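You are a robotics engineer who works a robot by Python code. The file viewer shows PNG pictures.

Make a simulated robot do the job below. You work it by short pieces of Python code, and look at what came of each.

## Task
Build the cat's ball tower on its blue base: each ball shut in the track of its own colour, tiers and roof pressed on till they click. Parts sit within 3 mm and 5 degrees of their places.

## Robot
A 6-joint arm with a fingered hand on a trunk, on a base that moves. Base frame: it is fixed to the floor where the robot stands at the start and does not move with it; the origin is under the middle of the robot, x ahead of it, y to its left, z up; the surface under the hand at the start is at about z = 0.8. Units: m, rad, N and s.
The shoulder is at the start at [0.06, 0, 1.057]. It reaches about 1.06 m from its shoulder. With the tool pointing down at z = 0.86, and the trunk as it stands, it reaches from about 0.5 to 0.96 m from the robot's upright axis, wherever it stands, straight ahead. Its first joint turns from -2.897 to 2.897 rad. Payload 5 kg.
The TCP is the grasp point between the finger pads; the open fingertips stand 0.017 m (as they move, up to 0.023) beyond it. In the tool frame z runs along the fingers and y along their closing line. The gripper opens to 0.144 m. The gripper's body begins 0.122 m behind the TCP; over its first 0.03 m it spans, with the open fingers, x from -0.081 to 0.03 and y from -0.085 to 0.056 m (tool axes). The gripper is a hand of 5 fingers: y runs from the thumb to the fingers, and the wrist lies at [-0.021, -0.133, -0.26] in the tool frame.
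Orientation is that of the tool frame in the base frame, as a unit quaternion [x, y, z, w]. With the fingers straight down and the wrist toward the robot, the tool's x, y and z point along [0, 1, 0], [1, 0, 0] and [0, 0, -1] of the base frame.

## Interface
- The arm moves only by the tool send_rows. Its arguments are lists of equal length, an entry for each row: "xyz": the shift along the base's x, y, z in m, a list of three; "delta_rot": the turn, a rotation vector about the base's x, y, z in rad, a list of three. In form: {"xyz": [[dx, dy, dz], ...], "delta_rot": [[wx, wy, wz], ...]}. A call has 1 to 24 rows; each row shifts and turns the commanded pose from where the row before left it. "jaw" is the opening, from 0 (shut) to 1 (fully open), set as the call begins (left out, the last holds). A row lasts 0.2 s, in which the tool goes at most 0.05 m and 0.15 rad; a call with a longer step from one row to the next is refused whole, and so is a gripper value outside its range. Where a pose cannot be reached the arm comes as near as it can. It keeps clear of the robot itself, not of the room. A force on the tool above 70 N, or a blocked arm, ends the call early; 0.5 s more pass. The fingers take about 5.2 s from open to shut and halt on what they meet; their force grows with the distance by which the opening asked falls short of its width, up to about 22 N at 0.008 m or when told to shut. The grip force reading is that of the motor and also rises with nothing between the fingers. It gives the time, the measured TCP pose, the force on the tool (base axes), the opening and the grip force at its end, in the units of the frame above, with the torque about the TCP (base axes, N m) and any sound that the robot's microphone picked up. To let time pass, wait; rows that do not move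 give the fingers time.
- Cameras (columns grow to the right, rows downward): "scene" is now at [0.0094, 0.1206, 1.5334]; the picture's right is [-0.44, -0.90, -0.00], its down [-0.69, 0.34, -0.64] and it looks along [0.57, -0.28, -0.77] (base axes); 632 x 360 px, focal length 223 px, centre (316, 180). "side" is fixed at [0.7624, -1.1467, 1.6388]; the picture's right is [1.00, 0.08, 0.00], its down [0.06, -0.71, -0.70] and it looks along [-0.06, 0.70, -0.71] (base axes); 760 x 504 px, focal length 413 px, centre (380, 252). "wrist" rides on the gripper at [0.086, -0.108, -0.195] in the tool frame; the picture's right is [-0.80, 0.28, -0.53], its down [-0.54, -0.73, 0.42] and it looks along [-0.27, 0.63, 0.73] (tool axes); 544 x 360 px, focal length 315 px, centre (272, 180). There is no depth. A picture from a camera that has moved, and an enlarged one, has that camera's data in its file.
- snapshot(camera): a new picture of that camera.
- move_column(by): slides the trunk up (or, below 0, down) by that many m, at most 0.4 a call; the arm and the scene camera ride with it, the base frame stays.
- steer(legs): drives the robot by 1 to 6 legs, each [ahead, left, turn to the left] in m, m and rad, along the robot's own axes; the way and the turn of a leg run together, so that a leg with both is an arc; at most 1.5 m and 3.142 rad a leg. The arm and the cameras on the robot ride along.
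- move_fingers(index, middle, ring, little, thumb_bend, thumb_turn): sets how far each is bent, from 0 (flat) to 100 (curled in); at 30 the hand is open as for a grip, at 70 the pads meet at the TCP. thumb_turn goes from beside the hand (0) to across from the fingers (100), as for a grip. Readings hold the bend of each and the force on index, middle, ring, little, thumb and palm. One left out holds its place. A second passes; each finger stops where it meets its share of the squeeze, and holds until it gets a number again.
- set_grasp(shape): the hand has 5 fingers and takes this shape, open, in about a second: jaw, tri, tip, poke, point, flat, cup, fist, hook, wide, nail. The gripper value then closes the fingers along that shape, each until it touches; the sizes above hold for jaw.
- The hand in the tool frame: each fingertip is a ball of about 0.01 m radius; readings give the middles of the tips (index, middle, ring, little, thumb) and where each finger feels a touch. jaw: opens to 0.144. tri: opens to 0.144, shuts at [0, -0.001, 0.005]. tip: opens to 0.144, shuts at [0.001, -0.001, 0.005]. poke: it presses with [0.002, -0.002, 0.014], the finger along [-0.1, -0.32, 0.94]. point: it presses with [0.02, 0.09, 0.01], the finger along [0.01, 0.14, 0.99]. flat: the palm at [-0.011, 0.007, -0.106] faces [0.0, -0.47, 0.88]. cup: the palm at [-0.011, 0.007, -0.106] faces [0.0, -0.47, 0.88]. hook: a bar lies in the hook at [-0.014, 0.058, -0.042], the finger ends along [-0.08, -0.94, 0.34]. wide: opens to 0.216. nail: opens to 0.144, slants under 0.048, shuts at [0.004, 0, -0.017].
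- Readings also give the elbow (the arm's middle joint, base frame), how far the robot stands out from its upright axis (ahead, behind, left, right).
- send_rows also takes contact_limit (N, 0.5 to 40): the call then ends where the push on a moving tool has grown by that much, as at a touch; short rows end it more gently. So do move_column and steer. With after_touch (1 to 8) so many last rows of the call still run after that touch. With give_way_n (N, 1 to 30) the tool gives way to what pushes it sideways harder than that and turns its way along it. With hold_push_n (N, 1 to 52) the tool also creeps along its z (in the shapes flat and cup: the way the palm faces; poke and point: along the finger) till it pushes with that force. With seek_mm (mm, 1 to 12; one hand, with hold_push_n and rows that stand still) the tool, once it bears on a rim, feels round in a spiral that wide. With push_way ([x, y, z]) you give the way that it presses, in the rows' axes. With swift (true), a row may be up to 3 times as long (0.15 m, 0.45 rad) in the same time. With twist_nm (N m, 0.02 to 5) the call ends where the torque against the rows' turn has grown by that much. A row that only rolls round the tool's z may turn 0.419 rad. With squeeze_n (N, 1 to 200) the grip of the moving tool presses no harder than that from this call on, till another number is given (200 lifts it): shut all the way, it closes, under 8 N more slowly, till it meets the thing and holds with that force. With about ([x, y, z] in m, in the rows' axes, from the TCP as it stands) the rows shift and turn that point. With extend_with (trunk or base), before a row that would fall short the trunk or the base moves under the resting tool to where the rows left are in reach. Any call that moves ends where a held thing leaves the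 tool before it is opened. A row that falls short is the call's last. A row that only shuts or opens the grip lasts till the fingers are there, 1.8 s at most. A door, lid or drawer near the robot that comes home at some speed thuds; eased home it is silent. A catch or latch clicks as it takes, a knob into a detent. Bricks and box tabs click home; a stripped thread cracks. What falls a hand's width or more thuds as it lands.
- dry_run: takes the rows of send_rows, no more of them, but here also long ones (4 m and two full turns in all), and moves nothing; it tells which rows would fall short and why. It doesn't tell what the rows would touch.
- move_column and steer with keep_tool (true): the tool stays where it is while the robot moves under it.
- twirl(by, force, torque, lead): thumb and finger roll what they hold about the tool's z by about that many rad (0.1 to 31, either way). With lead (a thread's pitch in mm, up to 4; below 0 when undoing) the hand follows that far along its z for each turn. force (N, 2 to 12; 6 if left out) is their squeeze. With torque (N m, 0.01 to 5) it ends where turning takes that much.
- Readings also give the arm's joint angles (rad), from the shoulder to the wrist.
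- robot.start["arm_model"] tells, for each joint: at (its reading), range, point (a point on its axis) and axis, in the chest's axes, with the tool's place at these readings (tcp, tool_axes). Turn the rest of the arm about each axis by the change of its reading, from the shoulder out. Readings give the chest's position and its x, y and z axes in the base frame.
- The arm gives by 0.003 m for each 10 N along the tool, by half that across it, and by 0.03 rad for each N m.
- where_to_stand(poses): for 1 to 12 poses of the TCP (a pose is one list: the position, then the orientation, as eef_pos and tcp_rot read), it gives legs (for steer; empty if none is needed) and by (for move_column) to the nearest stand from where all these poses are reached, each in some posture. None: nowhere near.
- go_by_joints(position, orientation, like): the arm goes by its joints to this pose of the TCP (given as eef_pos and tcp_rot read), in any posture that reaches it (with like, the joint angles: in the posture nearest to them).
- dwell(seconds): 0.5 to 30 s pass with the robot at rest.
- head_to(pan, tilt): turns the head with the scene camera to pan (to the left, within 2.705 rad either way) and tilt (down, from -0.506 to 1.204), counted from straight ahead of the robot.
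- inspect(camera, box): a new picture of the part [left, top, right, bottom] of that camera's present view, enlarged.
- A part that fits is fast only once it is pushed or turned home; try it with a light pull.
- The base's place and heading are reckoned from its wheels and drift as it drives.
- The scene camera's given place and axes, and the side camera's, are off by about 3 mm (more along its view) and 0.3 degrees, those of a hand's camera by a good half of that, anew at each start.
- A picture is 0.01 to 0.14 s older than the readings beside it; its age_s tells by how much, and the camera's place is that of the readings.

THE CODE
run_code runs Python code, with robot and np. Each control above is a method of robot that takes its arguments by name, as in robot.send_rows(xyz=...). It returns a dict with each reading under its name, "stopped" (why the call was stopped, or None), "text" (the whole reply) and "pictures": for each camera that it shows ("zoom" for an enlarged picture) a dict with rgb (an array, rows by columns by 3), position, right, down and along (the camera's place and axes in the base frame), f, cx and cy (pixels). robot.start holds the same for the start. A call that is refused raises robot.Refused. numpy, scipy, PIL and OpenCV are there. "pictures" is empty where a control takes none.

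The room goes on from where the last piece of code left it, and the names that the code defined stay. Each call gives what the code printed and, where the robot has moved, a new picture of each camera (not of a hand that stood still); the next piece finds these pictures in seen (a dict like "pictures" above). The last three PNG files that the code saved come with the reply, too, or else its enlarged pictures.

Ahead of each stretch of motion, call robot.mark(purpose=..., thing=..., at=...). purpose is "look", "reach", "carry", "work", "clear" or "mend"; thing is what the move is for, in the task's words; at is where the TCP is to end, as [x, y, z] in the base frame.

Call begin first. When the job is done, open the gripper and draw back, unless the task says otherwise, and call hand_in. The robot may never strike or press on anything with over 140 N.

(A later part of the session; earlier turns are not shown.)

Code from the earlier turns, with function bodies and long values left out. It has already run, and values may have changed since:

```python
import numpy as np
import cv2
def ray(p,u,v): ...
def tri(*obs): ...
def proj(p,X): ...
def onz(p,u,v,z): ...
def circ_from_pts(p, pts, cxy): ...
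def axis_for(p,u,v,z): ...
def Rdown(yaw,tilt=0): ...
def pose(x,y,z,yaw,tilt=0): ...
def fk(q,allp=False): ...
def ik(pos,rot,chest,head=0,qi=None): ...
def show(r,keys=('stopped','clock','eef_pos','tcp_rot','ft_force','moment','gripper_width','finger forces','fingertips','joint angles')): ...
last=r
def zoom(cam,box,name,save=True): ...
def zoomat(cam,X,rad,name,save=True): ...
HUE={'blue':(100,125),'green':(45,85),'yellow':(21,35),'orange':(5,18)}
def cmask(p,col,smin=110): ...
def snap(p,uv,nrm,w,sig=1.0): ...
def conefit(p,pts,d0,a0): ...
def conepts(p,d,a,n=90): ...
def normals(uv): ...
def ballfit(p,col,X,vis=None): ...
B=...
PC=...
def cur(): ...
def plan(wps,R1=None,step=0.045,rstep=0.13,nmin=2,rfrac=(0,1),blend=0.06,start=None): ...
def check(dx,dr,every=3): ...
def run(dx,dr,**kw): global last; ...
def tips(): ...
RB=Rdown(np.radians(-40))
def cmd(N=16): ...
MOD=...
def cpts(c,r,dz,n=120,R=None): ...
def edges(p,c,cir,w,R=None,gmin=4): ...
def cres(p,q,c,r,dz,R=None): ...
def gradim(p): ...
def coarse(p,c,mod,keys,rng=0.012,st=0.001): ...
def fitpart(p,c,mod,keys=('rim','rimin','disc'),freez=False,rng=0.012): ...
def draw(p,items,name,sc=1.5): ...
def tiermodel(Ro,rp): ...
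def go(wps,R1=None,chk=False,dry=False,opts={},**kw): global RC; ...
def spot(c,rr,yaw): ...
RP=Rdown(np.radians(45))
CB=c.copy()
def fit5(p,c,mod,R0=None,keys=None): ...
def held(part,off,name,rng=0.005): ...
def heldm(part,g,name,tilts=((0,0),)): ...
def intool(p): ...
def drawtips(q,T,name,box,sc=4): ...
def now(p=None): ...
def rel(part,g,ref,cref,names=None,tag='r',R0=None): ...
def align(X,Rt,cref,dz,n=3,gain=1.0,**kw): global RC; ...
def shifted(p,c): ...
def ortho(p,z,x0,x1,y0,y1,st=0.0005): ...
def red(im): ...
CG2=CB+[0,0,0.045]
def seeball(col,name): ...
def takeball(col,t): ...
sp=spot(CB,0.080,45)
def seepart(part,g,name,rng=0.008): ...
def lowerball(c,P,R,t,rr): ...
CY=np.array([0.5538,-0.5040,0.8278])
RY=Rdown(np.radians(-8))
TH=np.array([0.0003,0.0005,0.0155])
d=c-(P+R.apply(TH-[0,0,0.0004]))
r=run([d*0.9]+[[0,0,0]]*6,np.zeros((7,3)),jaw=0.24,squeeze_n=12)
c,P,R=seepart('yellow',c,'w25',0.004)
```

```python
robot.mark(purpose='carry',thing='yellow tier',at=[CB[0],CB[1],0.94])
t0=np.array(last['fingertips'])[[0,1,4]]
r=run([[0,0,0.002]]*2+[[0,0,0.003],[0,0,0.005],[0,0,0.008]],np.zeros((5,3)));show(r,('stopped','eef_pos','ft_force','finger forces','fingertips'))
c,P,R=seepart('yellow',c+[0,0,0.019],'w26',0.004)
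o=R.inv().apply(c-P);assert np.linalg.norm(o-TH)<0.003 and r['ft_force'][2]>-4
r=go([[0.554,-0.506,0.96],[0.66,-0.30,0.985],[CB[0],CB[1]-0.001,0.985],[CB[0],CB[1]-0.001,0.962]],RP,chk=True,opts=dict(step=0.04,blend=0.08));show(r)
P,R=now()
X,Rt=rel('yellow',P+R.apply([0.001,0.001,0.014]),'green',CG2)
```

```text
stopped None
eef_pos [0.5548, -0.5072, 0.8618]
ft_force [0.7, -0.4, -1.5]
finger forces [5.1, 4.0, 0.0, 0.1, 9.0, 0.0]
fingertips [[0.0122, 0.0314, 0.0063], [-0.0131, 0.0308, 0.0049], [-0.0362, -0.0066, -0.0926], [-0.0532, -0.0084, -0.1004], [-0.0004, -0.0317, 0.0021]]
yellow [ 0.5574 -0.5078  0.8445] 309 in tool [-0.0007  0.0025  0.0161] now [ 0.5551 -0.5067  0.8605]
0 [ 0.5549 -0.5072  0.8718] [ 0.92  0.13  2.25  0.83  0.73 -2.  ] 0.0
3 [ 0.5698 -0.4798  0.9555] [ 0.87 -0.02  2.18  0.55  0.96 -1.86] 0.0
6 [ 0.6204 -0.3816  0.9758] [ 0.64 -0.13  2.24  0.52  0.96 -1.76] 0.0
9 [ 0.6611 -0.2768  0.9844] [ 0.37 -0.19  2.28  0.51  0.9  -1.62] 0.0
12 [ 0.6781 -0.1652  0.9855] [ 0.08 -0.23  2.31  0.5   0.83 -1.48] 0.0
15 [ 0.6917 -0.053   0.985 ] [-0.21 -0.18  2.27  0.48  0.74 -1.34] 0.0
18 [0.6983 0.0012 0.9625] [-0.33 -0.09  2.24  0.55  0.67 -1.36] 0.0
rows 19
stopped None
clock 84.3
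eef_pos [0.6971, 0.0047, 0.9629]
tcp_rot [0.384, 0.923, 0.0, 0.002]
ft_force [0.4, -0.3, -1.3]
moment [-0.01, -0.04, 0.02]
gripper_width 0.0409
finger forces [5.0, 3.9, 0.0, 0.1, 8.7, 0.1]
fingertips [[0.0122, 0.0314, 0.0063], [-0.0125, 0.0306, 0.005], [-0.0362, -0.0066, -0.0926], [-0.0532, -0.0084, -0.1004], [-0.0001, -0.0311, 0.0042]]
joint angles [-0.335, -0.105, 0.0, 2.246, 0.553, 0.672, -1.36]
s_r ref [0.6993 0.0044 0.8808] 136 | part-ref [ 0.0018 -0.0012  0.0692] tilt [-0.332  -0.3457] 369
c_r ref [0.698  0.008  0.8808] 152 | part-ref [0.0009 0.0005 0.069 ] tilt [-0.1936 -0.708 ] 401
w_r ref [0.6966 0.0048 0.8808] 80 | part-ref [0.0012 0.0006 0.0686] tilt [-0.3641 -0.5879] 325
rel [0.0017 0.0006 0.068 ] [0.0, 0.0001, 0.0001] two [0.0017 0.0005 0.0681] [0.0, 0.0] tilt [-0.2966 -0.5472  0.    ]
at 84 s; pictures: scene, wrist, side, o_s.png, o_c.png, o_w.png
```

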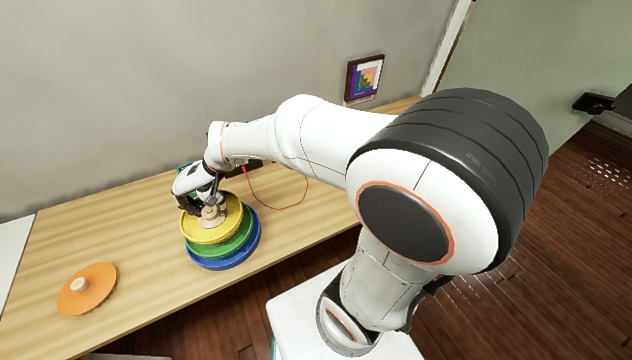

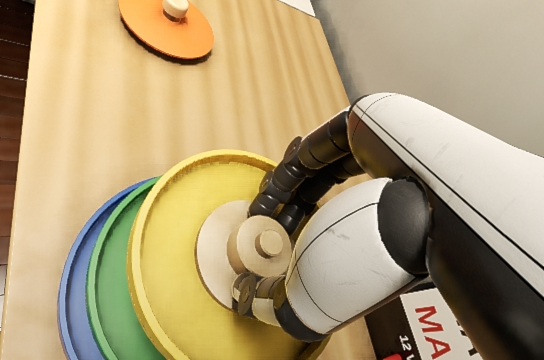

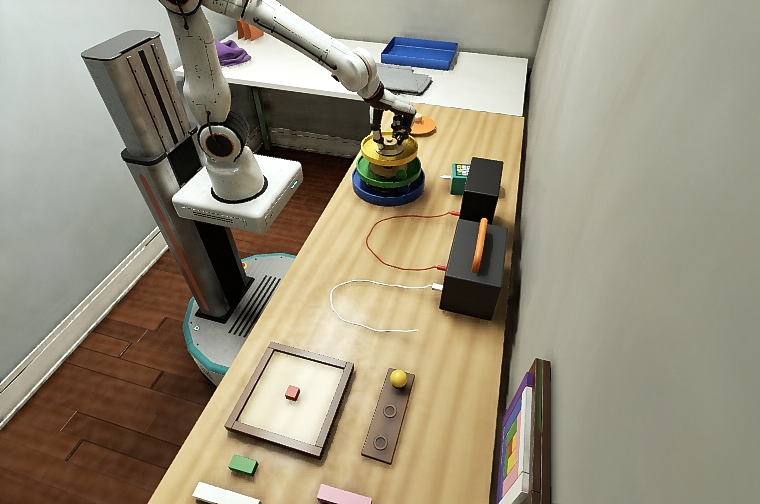

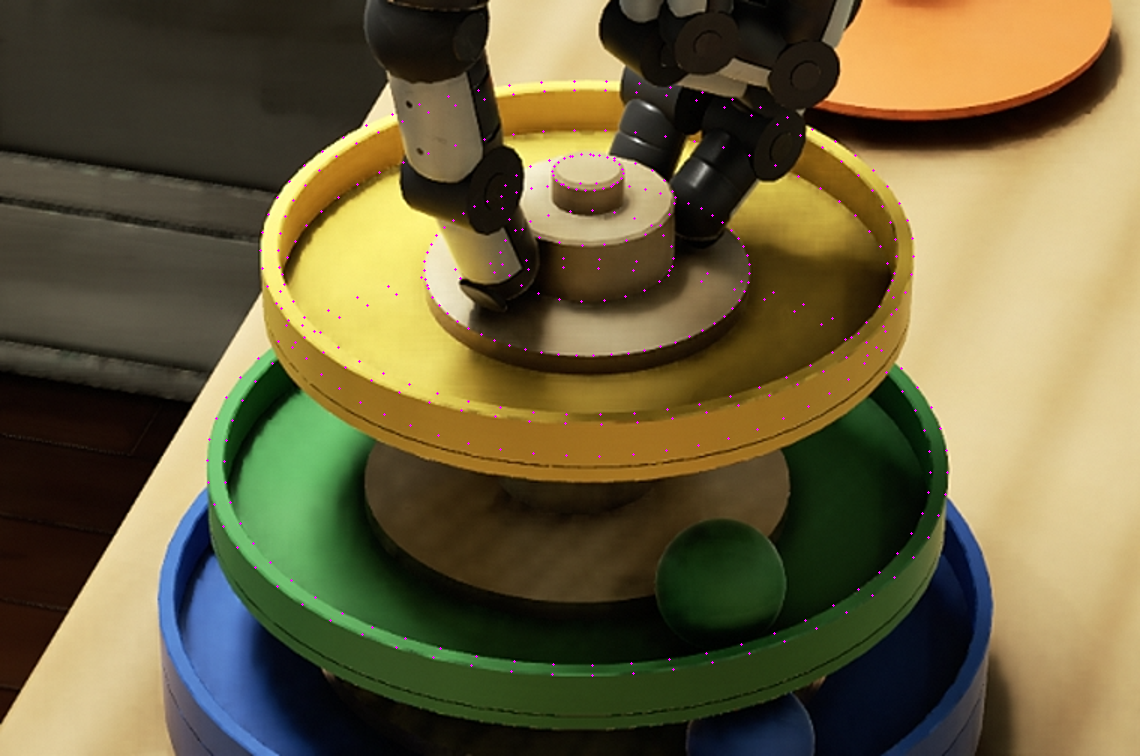

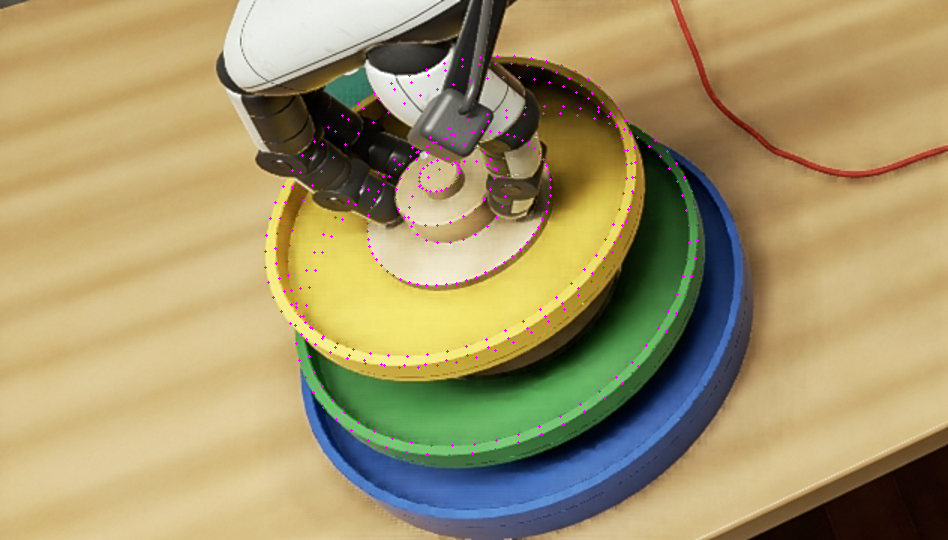

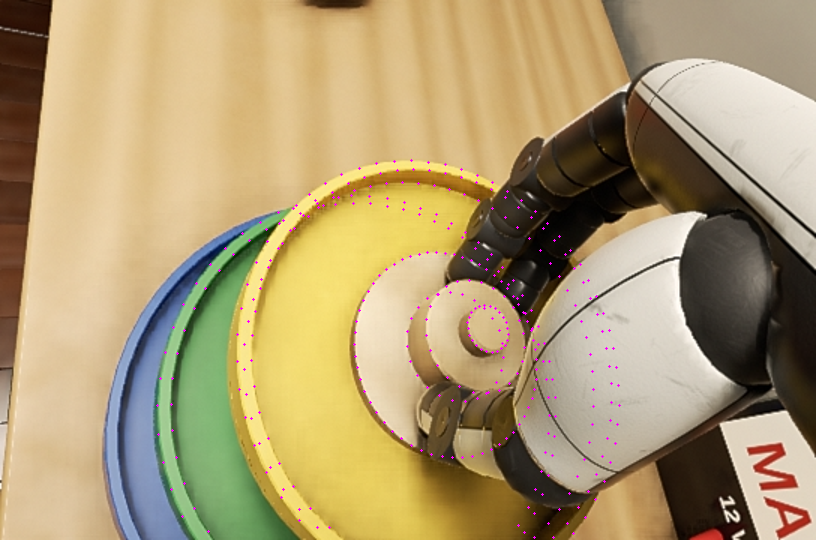

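```python
pr=zoomat('wrist',PC['roof'],0.09,'w_roof',False)
print('roof',fitpart(pr,np.array([0.786,0.40,0.8150]),MOD['roof']))
r=align(X,Rt,CG2,0.0555,gain=0.8);show(r,('stopped','eef_pos','ft_force','finger forces'))
X,Rt=rel('yellow',CG2+[0,0,0.056],'green',CG2)
```

```text
roof (array([0.7854, 0.3988, 0.815 ]), 77, 0.25)
moved [-0.0015 -0.0006 -0.0125] [ 0.2373  0.4378 -0.    ]
stopped None
eef_pos [0.6955, 0.0014, 0.9509]
ft_force [0.0, -0.4, -0.5]
finger forces [5.0, 3.9, 0.0, 0.1, 8.6, 0.0]
s_r ref [0.6993 0.0044 0.8808] 133 | part-ref [-0.0003 -0.0034  0.0581] tilt [-0.125   0.0344] 384
c_r ref [0.698  0.0082 0.8808] 151 | part-ref [-0.0008 -0.0018  0.0561] tilt [-0.0766 -0.3428] 406
w_r ref [0.6951 0.0053 0.8808] 69 | part-ref [-0.0005 -0.0012  0.0552] tilt [-0.2429 -0.1471] 325
rel [-0.0008 -0.0015  0.0564] [0.0005, 0.0004, 0.0004] two [-0.0007 -0.0017  0.0566] [0.0004, 0.0004] tilt [-0.1482 -0.1518  0.    ]
at 85 s; pictures: scene, wrist, side, o_s.png, o_c.png, o_w.png
```

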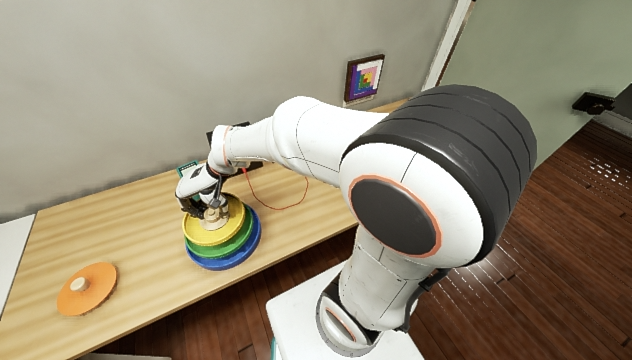

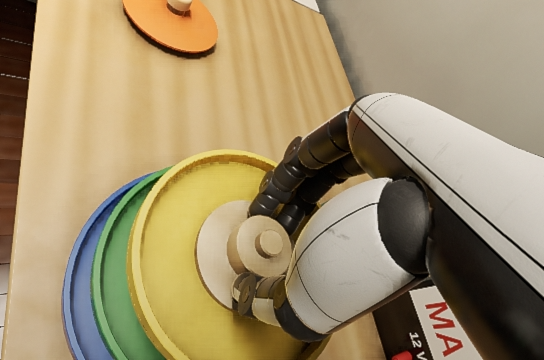

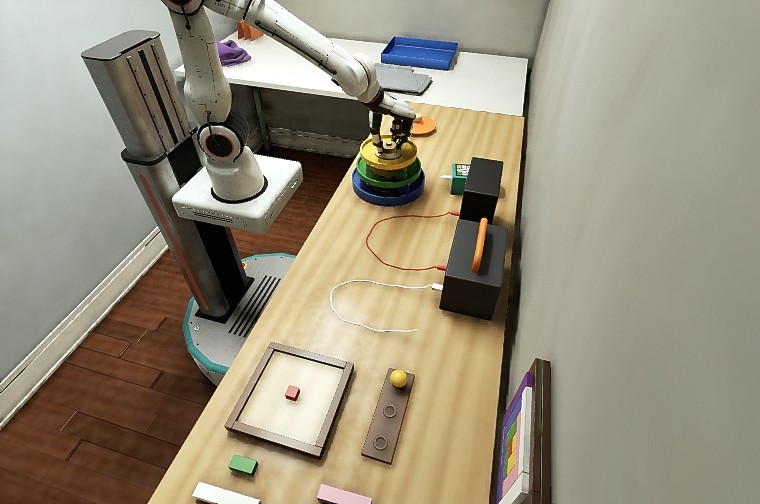

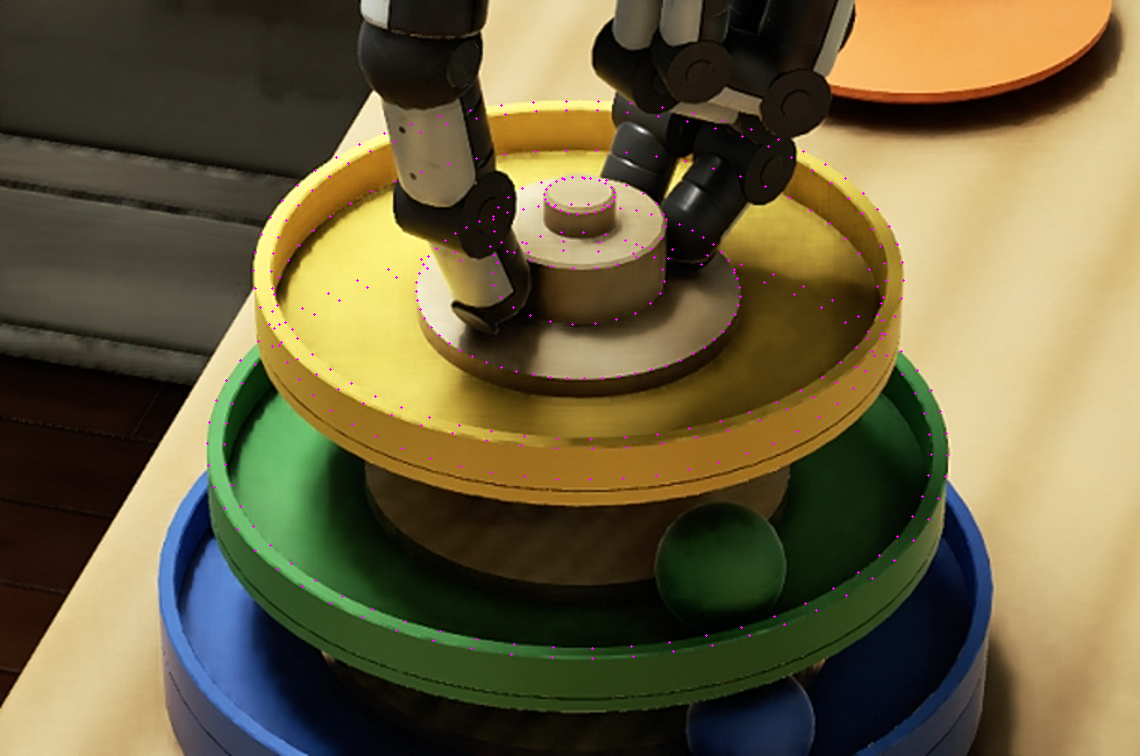

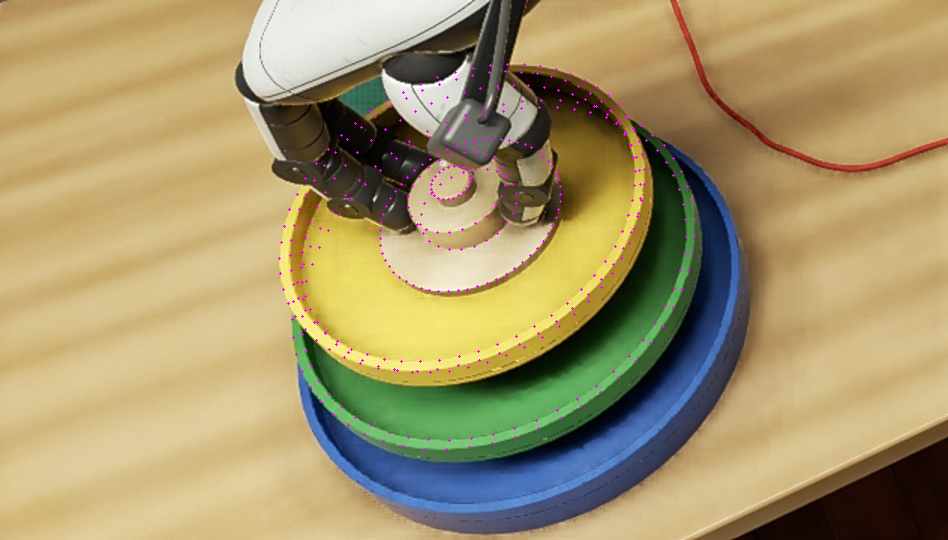

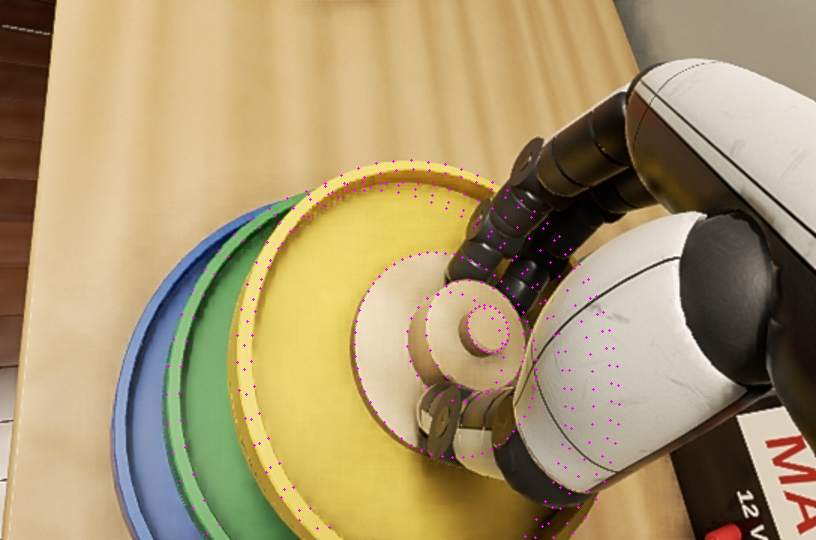

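```python
robot.mark(purpose='work',thing='yellow tier',at=[CB[0],CB[1],0.94])
rows=[[0.0006,0.0012,-0.001]]+[[0,0,-0.002]]*9
r=run(rows,np.zeros((10,3)),contact_limit=12);print(r['text'])
P,R=now()
X,Rt=rel('yellow',np.r_[CB[:2],P[2]-0.014],'green',CG2)
```

```text
clock: 87.7
eef_pos: [0.6965, 0.0034, 0.9403]
tcp_rot: [0.384, 0.923, 0.001, -0.002]
ft_force: [-0.8, -0.9, 0.9]
moment: [0.01, -0.02, -0.04]
gripper_width: 0.0407
finger_force: 12.0
shape: tri
bend: [59.0, 59.0, 100.0, 100.0, 59.0, 100.0]
finger forces: [5.1, 4.1, 0.0, 0.0, 9.3, 0.1]
fingertips: [[0.0131, 0.0299, 0.0044], [-0.0125, 0.0306, 0.005], [-0.0362, -0.0066, -0.0926], [-0.0532, -0.0084, -0.1004], [0.0007, -0.0316, 0.0038]]
touch: [[0.0087, 0.0234, 0.0045], [-0.0088, 0.0231, 0.0068], -, -, [0.0011, -0.0226, 0.0041]]
joint angles: [-0.33, -0.066, 0.0, 2.274, 0.642, 0.627, -1.435]
elbow: [0.2661, -0.1526, 1.4114]
joints allow a turn about the tool's z of: [0.175, -1.571]
trunk travel left (down, up): [-0.467, 0.123]
robot x, y, heading: [0.1895, -0.1386, -0.198]
stands out: [0.557, 0.319, 0.319, 0.319]
chest position: [0.1931, -0.1418, 1.0566]
chest axes: [[0.9794, -0.202, -0.0004], [0.202, 0.9794, -0.0008], [0.0006, 0.0007, 1.0]]
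head pan, tilt: [-0.459, 0.878]
heard: snap
stopped in row 10: the force on the tool changed by as much as was asked; the commanded pose now lies on the row's line, as far along as the tool got
s_r ref [0.6993 0.0044 0.8808] 137 | part-ref [ 0.0002 -0.0016  0.046 ] tilt [-0.0614  0.0462] 387
c_r ref [0.698  0.0081 0.8808] 148 | part-ref [-0.0002 -0.0001  0.0458] tilt [-0.0027 -0.236 ] 401
w_r ref [0.696  0.0052 0.8808] 71 | part-ref [0.0002 0.0001 0.045 ] tilt [-0.1229 -0.1286] 330
rel [ 0.0002 -0.      0.045 ] [0.0001, 0.0001, 0.0001] two [ 0.0002 -0.0001  0.0451] [0.0001, 0.0001] tilt [-0.0623 -0.1061  0.    ]
at 88 s; pictures: scene, wrist, side, o_s.png, o_c.png, o_w.png
```

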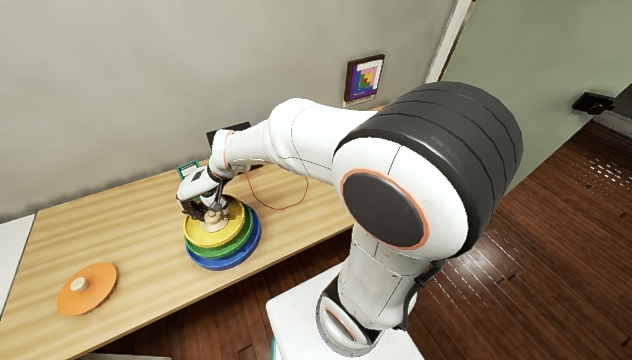

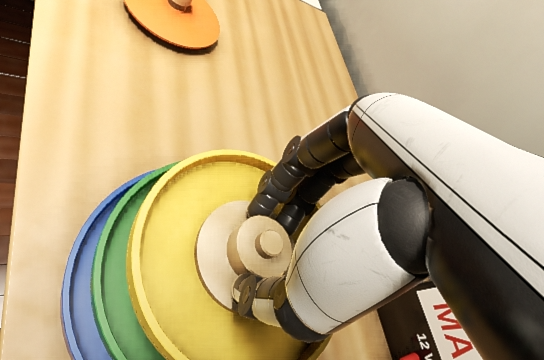

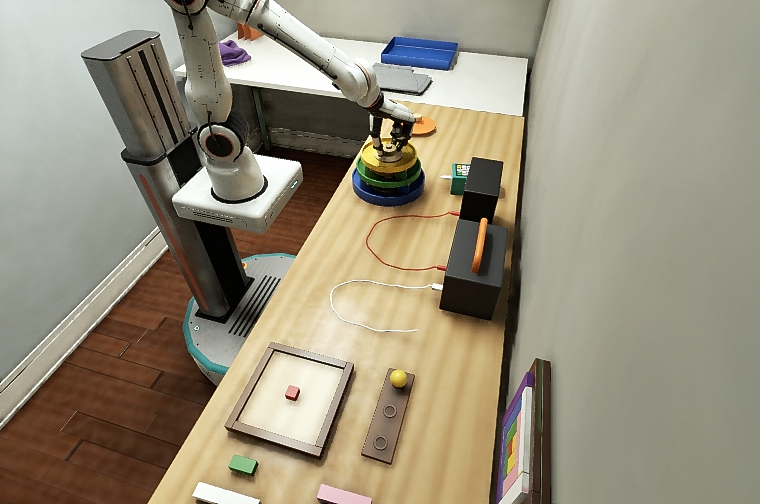

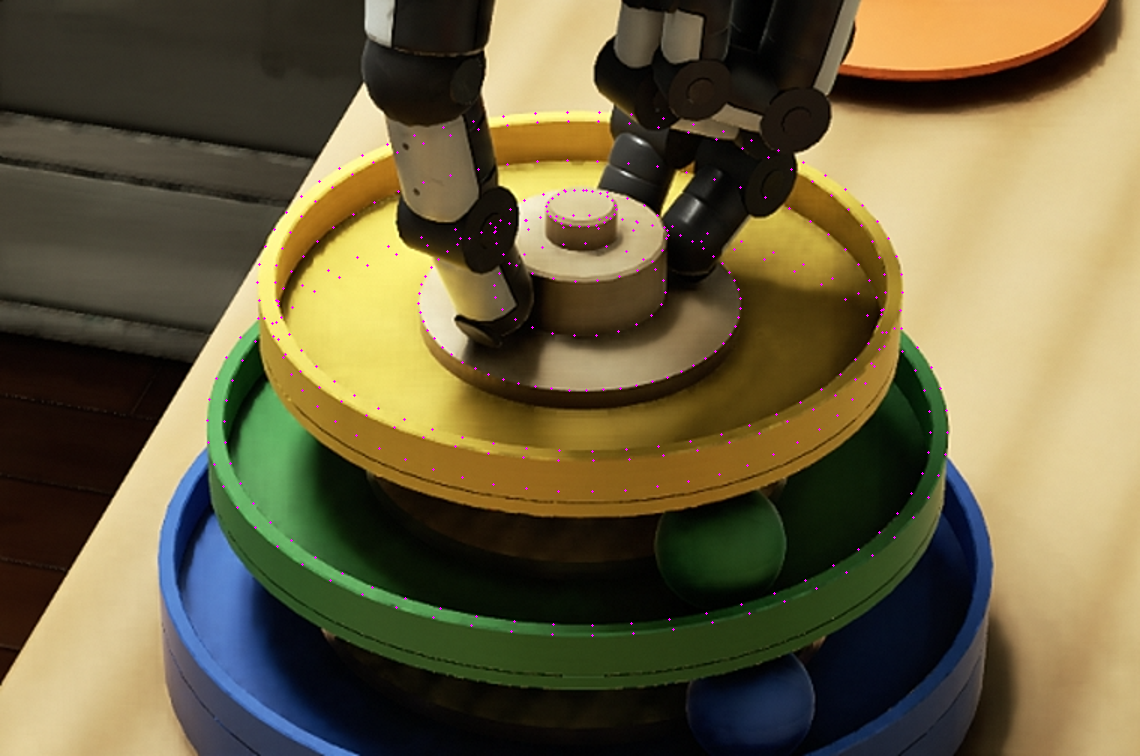

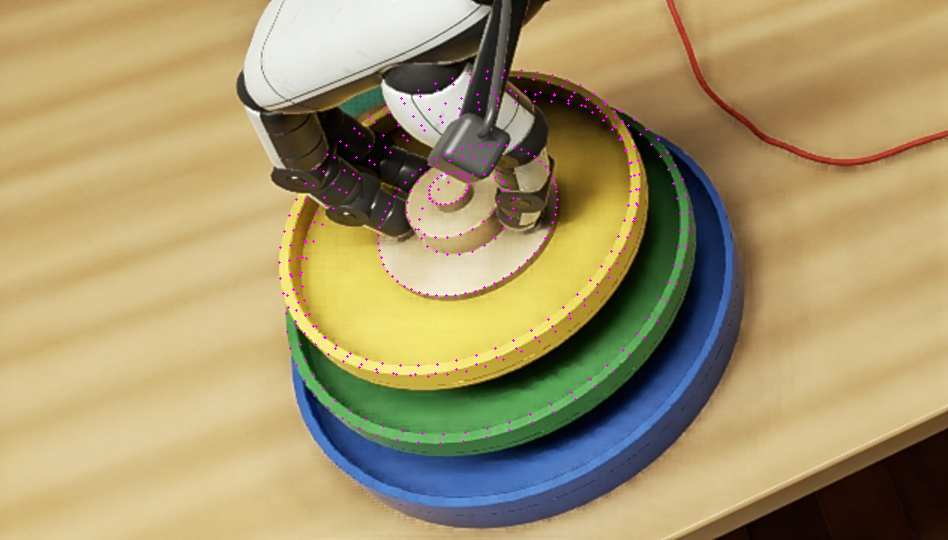

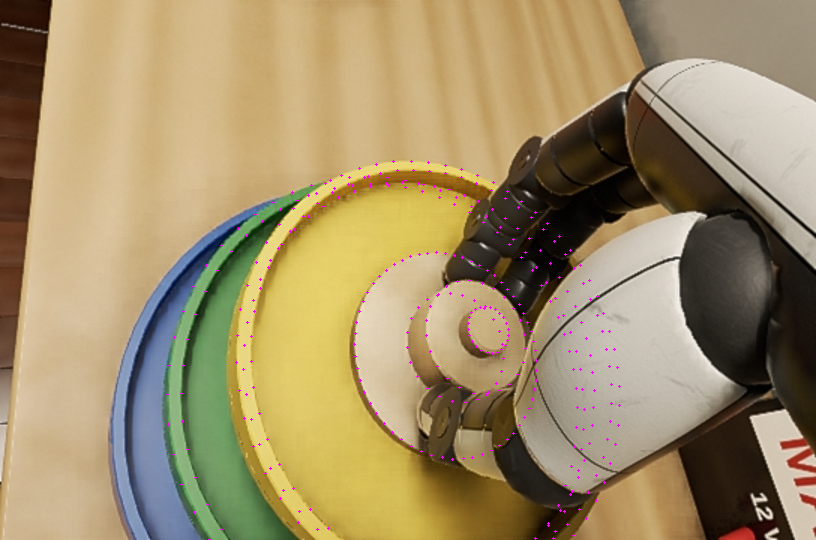

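```python
r=run([[0,0,0.0014]]*2+[[0,0,0]]*3,np.zeros((5,3)));show(r,('stopped','eef_pos','ft_force','mean force','finger forces','heard'))
X,Rt=rel('yellow',X,'green',CG2)
assert r['mean force'][2]<-3.2 and abs((X-CG2)[2]-0.045)<0.0007
CY2=CG2+[0,0,0.045]
robot.mark(purpose='clear',thing='yellow tier',at=[CB[0],CB[1],0.947])
r=run([[0,0,0],[0,0,0],[0,0,0.003]],np.zeros((3,3)),jaw=0.42);show(r,('stopped','eef_pos','ft_force','gripper_width','finger forces'))
assert max(r['finger forces'])<1
g=np.array([0.7660,-0.7202,0.832])
robot.mark(purpose='reach',thing='yellow ball',at=g.tolist())
r=go([[CB[0],CB[1],1.015],[g[0],g[1],0.95],[g[0],g[1],0.872]],RB,opts=dict(step=0.049,blend=0.08,rfrac=(0.05,0.93)));show(r)
t=seeball('yellow','w30')
```

```text
stopped None
eef_pos [0.6969, 0.0027, 0.9406]
ft_force [0.9, 0.3, -6.3]
mean force [0.77, 0.65, -5.92]
finger forces [5.5, 3.5, 0.1, 0.1, 8.6, 0.1]
heard None
s_r ref [0.6993 0.0044 0.8808] 136 | part-ref [ 0.0002 -0.0015  0.046 ] tilt [-0.0654  0.042 ] 390
c_r ref [0.6979 0.0082 0.8808] 153 | part-ref [ 0.     -0.0001  0.0456] tilt [-0.017  -0.3345] 412
w_r ref [0.6963 0.0048 0.8808] 79 | part-ref [0.0002 0.0001 0.045 ] tilt [-0.1615 -0.133 ] 327
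rel [ 0.0002 -0.      0.0451] [0.0001, 0.0002, 0.0002] two [ 0.0002 -0.0002  0.0452] [0.0001, 0.0001] tilt [-0.0813 -0.1418  0.    ]
stopped None
eef_pos [0.6956, 0.0017, 0.9447]
ft_force [-0.1, 1.0, 0.9]
gripper_width 0.0592
finger forces [0.0, 0.1, 0.1, 0.1, 0.1, 0.0]
rows 20
stopped None
clock 96.2
eef_pos [0.7659, -0.7196, 0.8717]
tcp_rot [0.907, 0.421, -0.001, -0.003]
ft_force [0.5, -0.4, -0.7]
moment [0.02, -0.02, 0.03]
gripper_width 0.0597
finger forces [0.1, 0.1, 0.0, 0.1, 0.0, 0.0]
fingertips [[0.0124, 0.0395, 0.007], [-0.0117, 0.041, 0.0066], [-0.035, -0.0104, -0.0792], [-0.0526, -0.0132, -0.0876], [-0.0001, -0.0417, 0.0041]]
joint angles [0.689, 0.707, 0.0, 1.375, 0.147, 0.51, -0.534]
in tool [-0.008   0.0111  0.0697] world [ 0.768  -0.7316  0.8024] now [ 0.765  -0.7189  0.8722] cmd [ 0.7664 -0.7208  0.8722]
at 96 s; pictures: scene, wrist, side, o_c.png, o_w.png, ball.png
```

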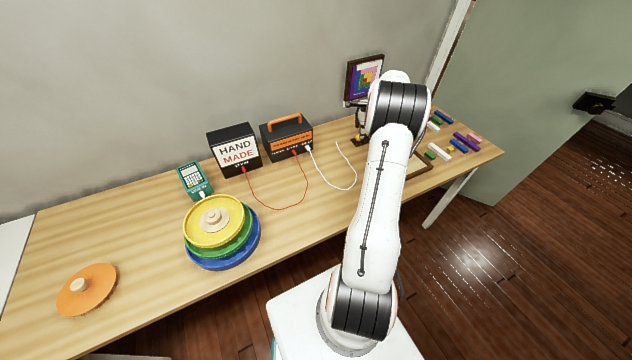

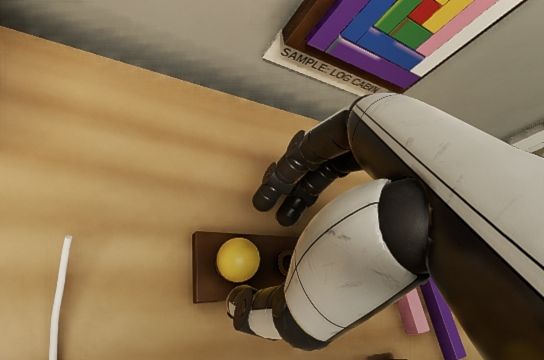

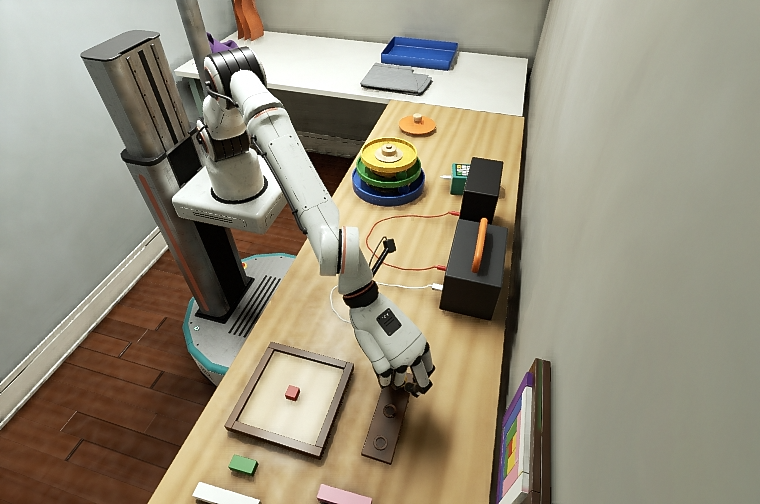

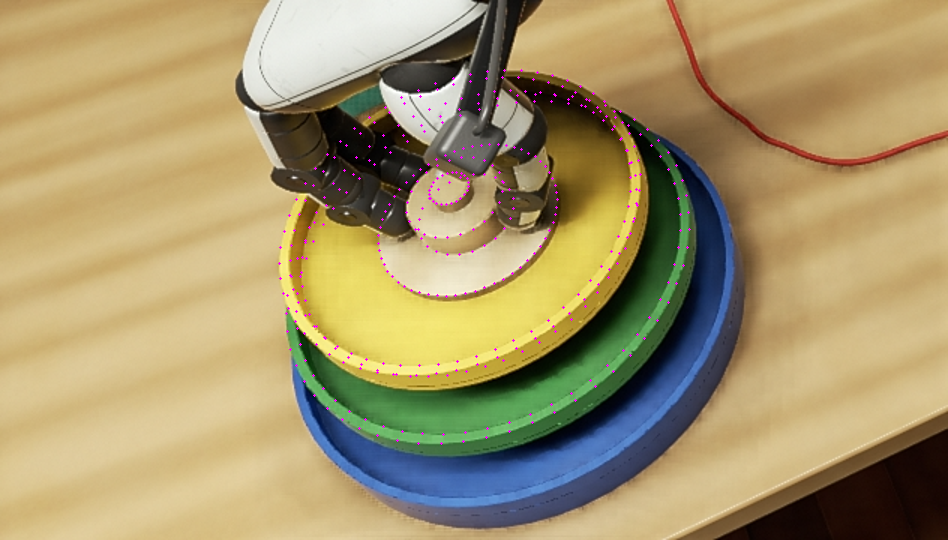

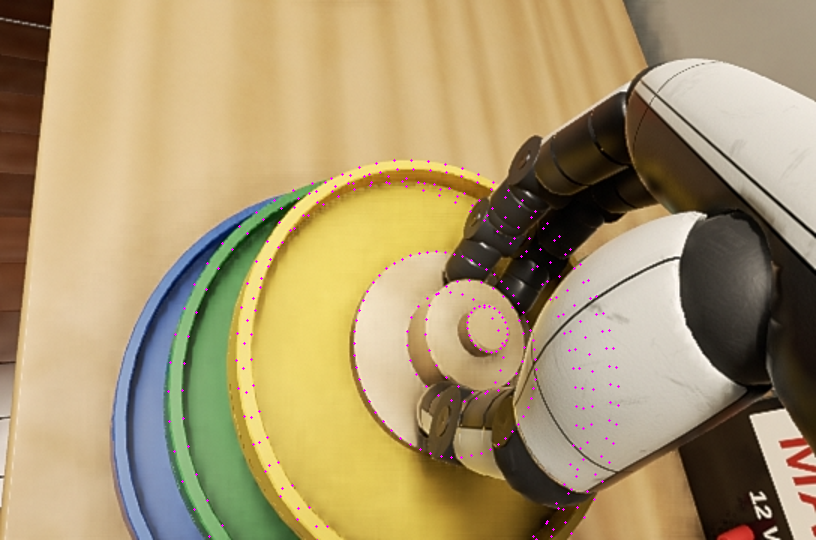

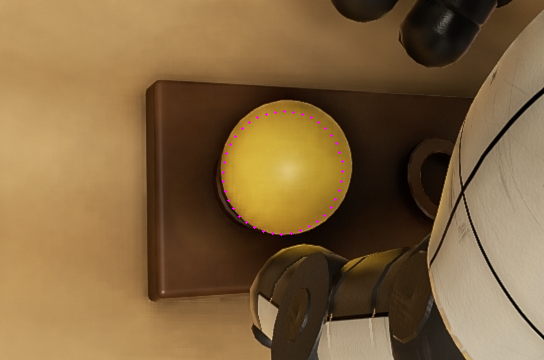

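```python
def cmask(p,col,smin=110):
    h=cv2.cvtColor(np.ascontiguousarray(p['rgb']),cv2.COLOR_RGB2HSV)
    if col=='yellow': return ((h[...,0]>=16)&(h[...,0]<=35)&(h[...,1]>90)&(h[...,2]>90)).astype(np.uint8)
    return ((h[...,0]>=HUE[col][0])&(h[...,0]<=HUE[col][1])&(h[...,1]>smin)&(h[...,2]>35)).astype(np.uint8)
t=seeball('yellow','w30')
```

```text
in tool [0.0004 0.0018 0.0449] world [ 0.7664 -0.7194  0.8273] now [ 0.765  -0.7189  0.8722] cmd [ 0.7664 -0.7208  0.8722]
at 96 s; pictures: scene, wrist, side, ball.png
```

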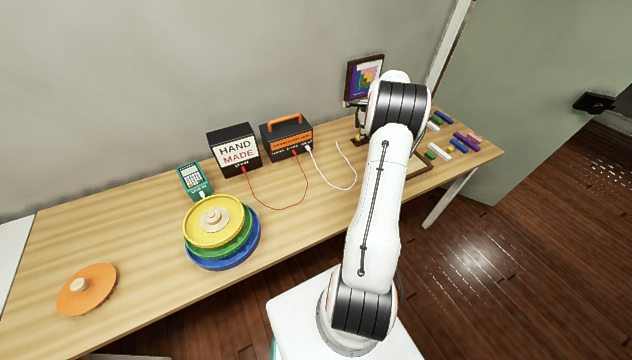

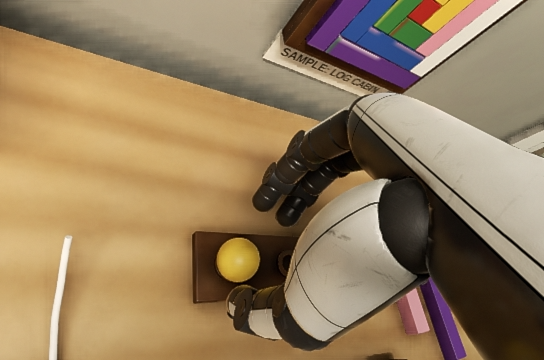

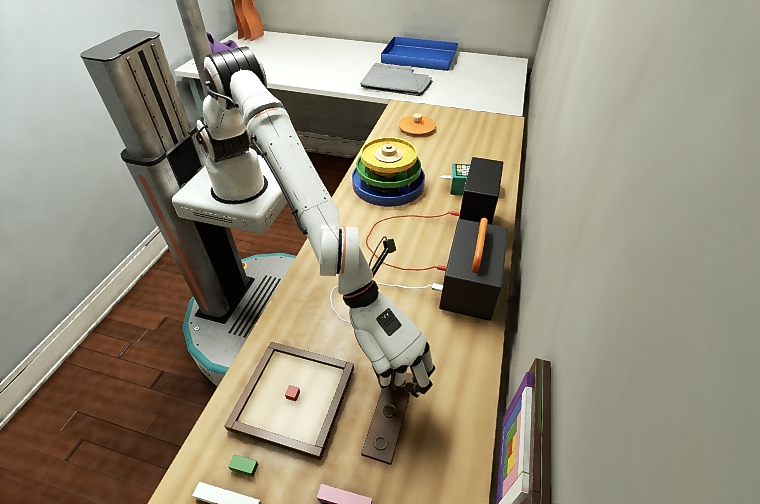

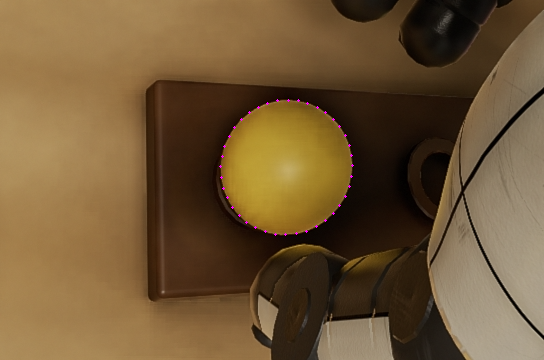

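```python
B['yellow']=np.array([0.7664,-0.7196,0.827])
def ballfit(p,col,X,vis=None):
    gx,gy=gradim(p);H,W=gx.shape[:2];d=X-p['position'];n=np.linalg.norm(d);d=d/n;a=np.arcsin(0.018/n)
    uv=conepts(p,d,a);N=normals(uv);best=(-1,0,0);rr=int(0.008/n*p['f'])
    for du in range(-rr,rr+1):
        for dv in range(-rr,rr+1):
            u=np.clip((uv+[du,dv]).astype(int),0,[W-1,H-1])
            s=np.minimum(np.linalg.norm(gx[u[:,1],u[:,0]]*N[:,:1]+gy[u[:,1],u[:,0]]*N[:,1:],axis=1),20).sum()
            if s>best[0]: best=(s,du,dv)
    d=ray(p,*(proj(p,X)[0]+best[1:]))[1]
    for w in (4,3):
        uv=conepts(p,d,a);q,gm,ok=snap(p,uv,normals(uv),w);d,a=conefit(p,q[ok],d,a)
    if vis is not None:
        for u,v in conepts(p,d,a,40): cv2.circle(vis,(int(u),int(v)),1,(255,0,255),-1)
    uv=proj(p,p['position']+d)[0]
    return (p,uv[0],uv[1]),a
t=takeball('yellow',t-[0,0,0.0007])
```

```text
stopped None
eef_pos [0.7674, -0.7188, 0.8324]
ft_force [0.0, -0.4, 0.5]
finger forces [0.1, 0.0, 0.1, 0.0, 0.0, 0.1]
in tool [-0.0013  0.0004  0.0054] world [ 0.7663 -0.7202  0.8271] now [ 0.7668 -0.719   0.8325] cmd [ 0.7674 -0.7208  0.8325]
stopped None
clock 99.1
eef_pos [0.7667, -0.7211, 0.8317]
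tcp_rot [0.907, 0.421, -0.001, -0.003]
ft_force [0.8, -0.5, -0.4]
moment [0.0, 0.02, -0.01]
gripper_width 0.0273
finger forces [4.3, 3.8, 0.1, 0.0, 7.5, 0.0]
fingertips [[0.0116, 0.0219, 0.0068], [-0.0116, 0.0224, 0.0053], [-0.0342, -0.0086, -0.0902], [-0.0517, -0.0091, -0.0982], [0.0001, -0.0264, 0.0045]]
joint angles [0.689, 0.764, 0.0, 1.384, 0.209, 0.436, -0.562]
[[0.0089, 0.0163, 0.0043], [-0.0078, 0.0151, 0.0043], None, None, [0.0006, -0.0175, 0.0026]]
in tool [0.0001 0.0007 0.0036] world [ 0.7667 -0.7205  0.8277] now [ 0.7661 -0.7201  0.8313] cmd [ 0.7664 -0.7211  0.8319]
at 99 s; pictures: scene, wrist, side, ball.png
```

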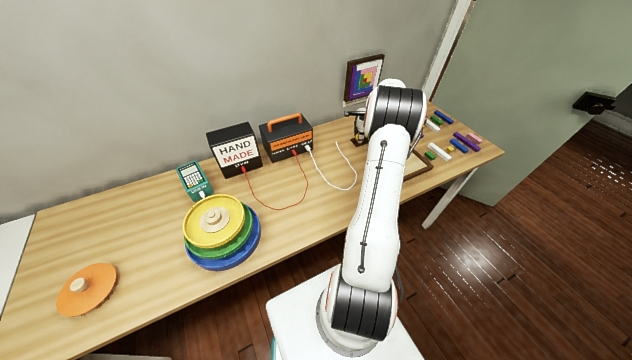

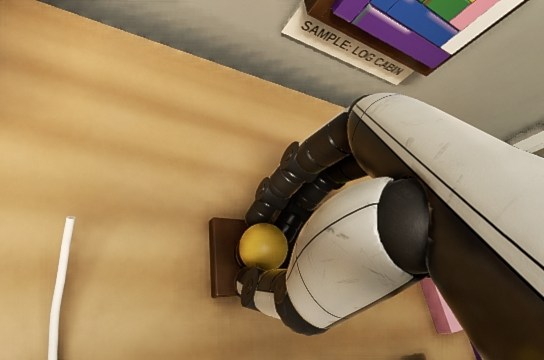

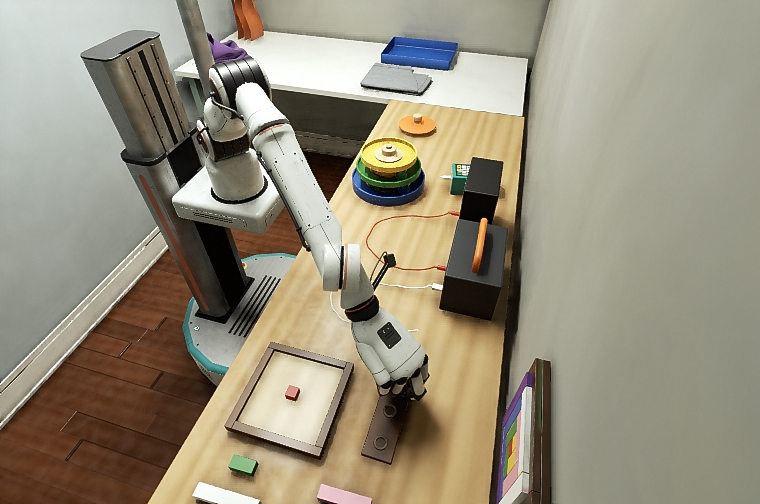

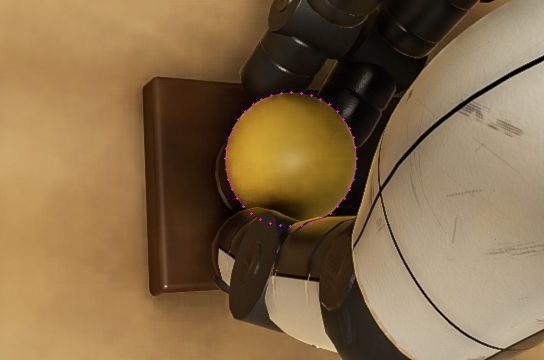

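```python
sp=spot(CB,0.064,47)
robot.mark(purpose='carry',thing='yellow ball',at=[sp[0],sp[1],0.936])
r=go([[0.764,-0.721,0.955],[sp[0],sp[1],1.015],[sp[0],sp[1],0.962]],RP,opts=dict(step=0.049,blend=0.07,rfrac=(0.05,0.95)));show(r)
c,P,R=seepart('yellow',CY2,'w31')
ball=P+R.apply(t);print('ball radius',np.linalg.norm((ball-c)[:2]),'over rest',ball[2]-(c[2]+0.005))
assert np.linalg.norm(c-CY2)<0.004 and r['finger forces'][4]>4
lowerball(c,P,R,t,0.064)
c,P,R=seepart('yellow',c,'w32',0.004)
ball=P+R.apply(t);print('ball radius',np.linalg.norm((ball-c)[:2]),'over rest',ball[2]-(c[2]+0.005))
zoomat('scene',ball,0.07,'c5');zoomat('side',ball,0.07,'s5');
```

```text
rows 19
stopped None
clock 104.1
eef_pos [0.7317, -0.0492, 0.9624]
tcp_rot [0.384, 0.923, -0.001, 0.002]
ft_force [0.6, 0.4, -1.1]
moment [0.0, 0.02, -0.03]
gripper_width 0.0282
finger forces [4.6, 2.9, 0.0, 0.0, 7.8, 0.0]
fingertips [[0.0116, 0.0219, 0.0068], [-0.0133, 0.0228, 0.0052], [-0.0357, -0.0063, -0.0934], [-0.0522, -0.0078, -0.1002], [0.0005, -0.0264, 0.0038]]
joint angles [-0.194, -0.014, 0.0, 2.154, 0.565, 0.768, -1.525]
yellow [0.6967 0.0052 0.9238] 495 in tool [0.0628 0.0124 0.0383] now [ 0.7321 -0.048   0.9624]
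ball radius 0.06370519323870756 over rest 0.02997822984890297
stopped stopped in row 7: the force on the tool changed by as much as was asked; the commanded pose now lies on the row's line, as far along as the tool got
eef_pos [0.734, -0.048, 0.9391]
ft_force [-1.4, 0.4, 1.0]
finger forces [3.8, 4.8, 0.0, 0.0, 7.3, 0.0]
yellow [0.6979 0.0047 0.924 ] 496 in tool [0.0629 0.0111 0.0148] now [ 0.7344 -0.0477  0.9391]
ball radius 0.0636283041735105 over rest 0.0065644949490299975
at 106 s; pictures: scene, wrist, side, o1.png, c5.png, s5.png
```

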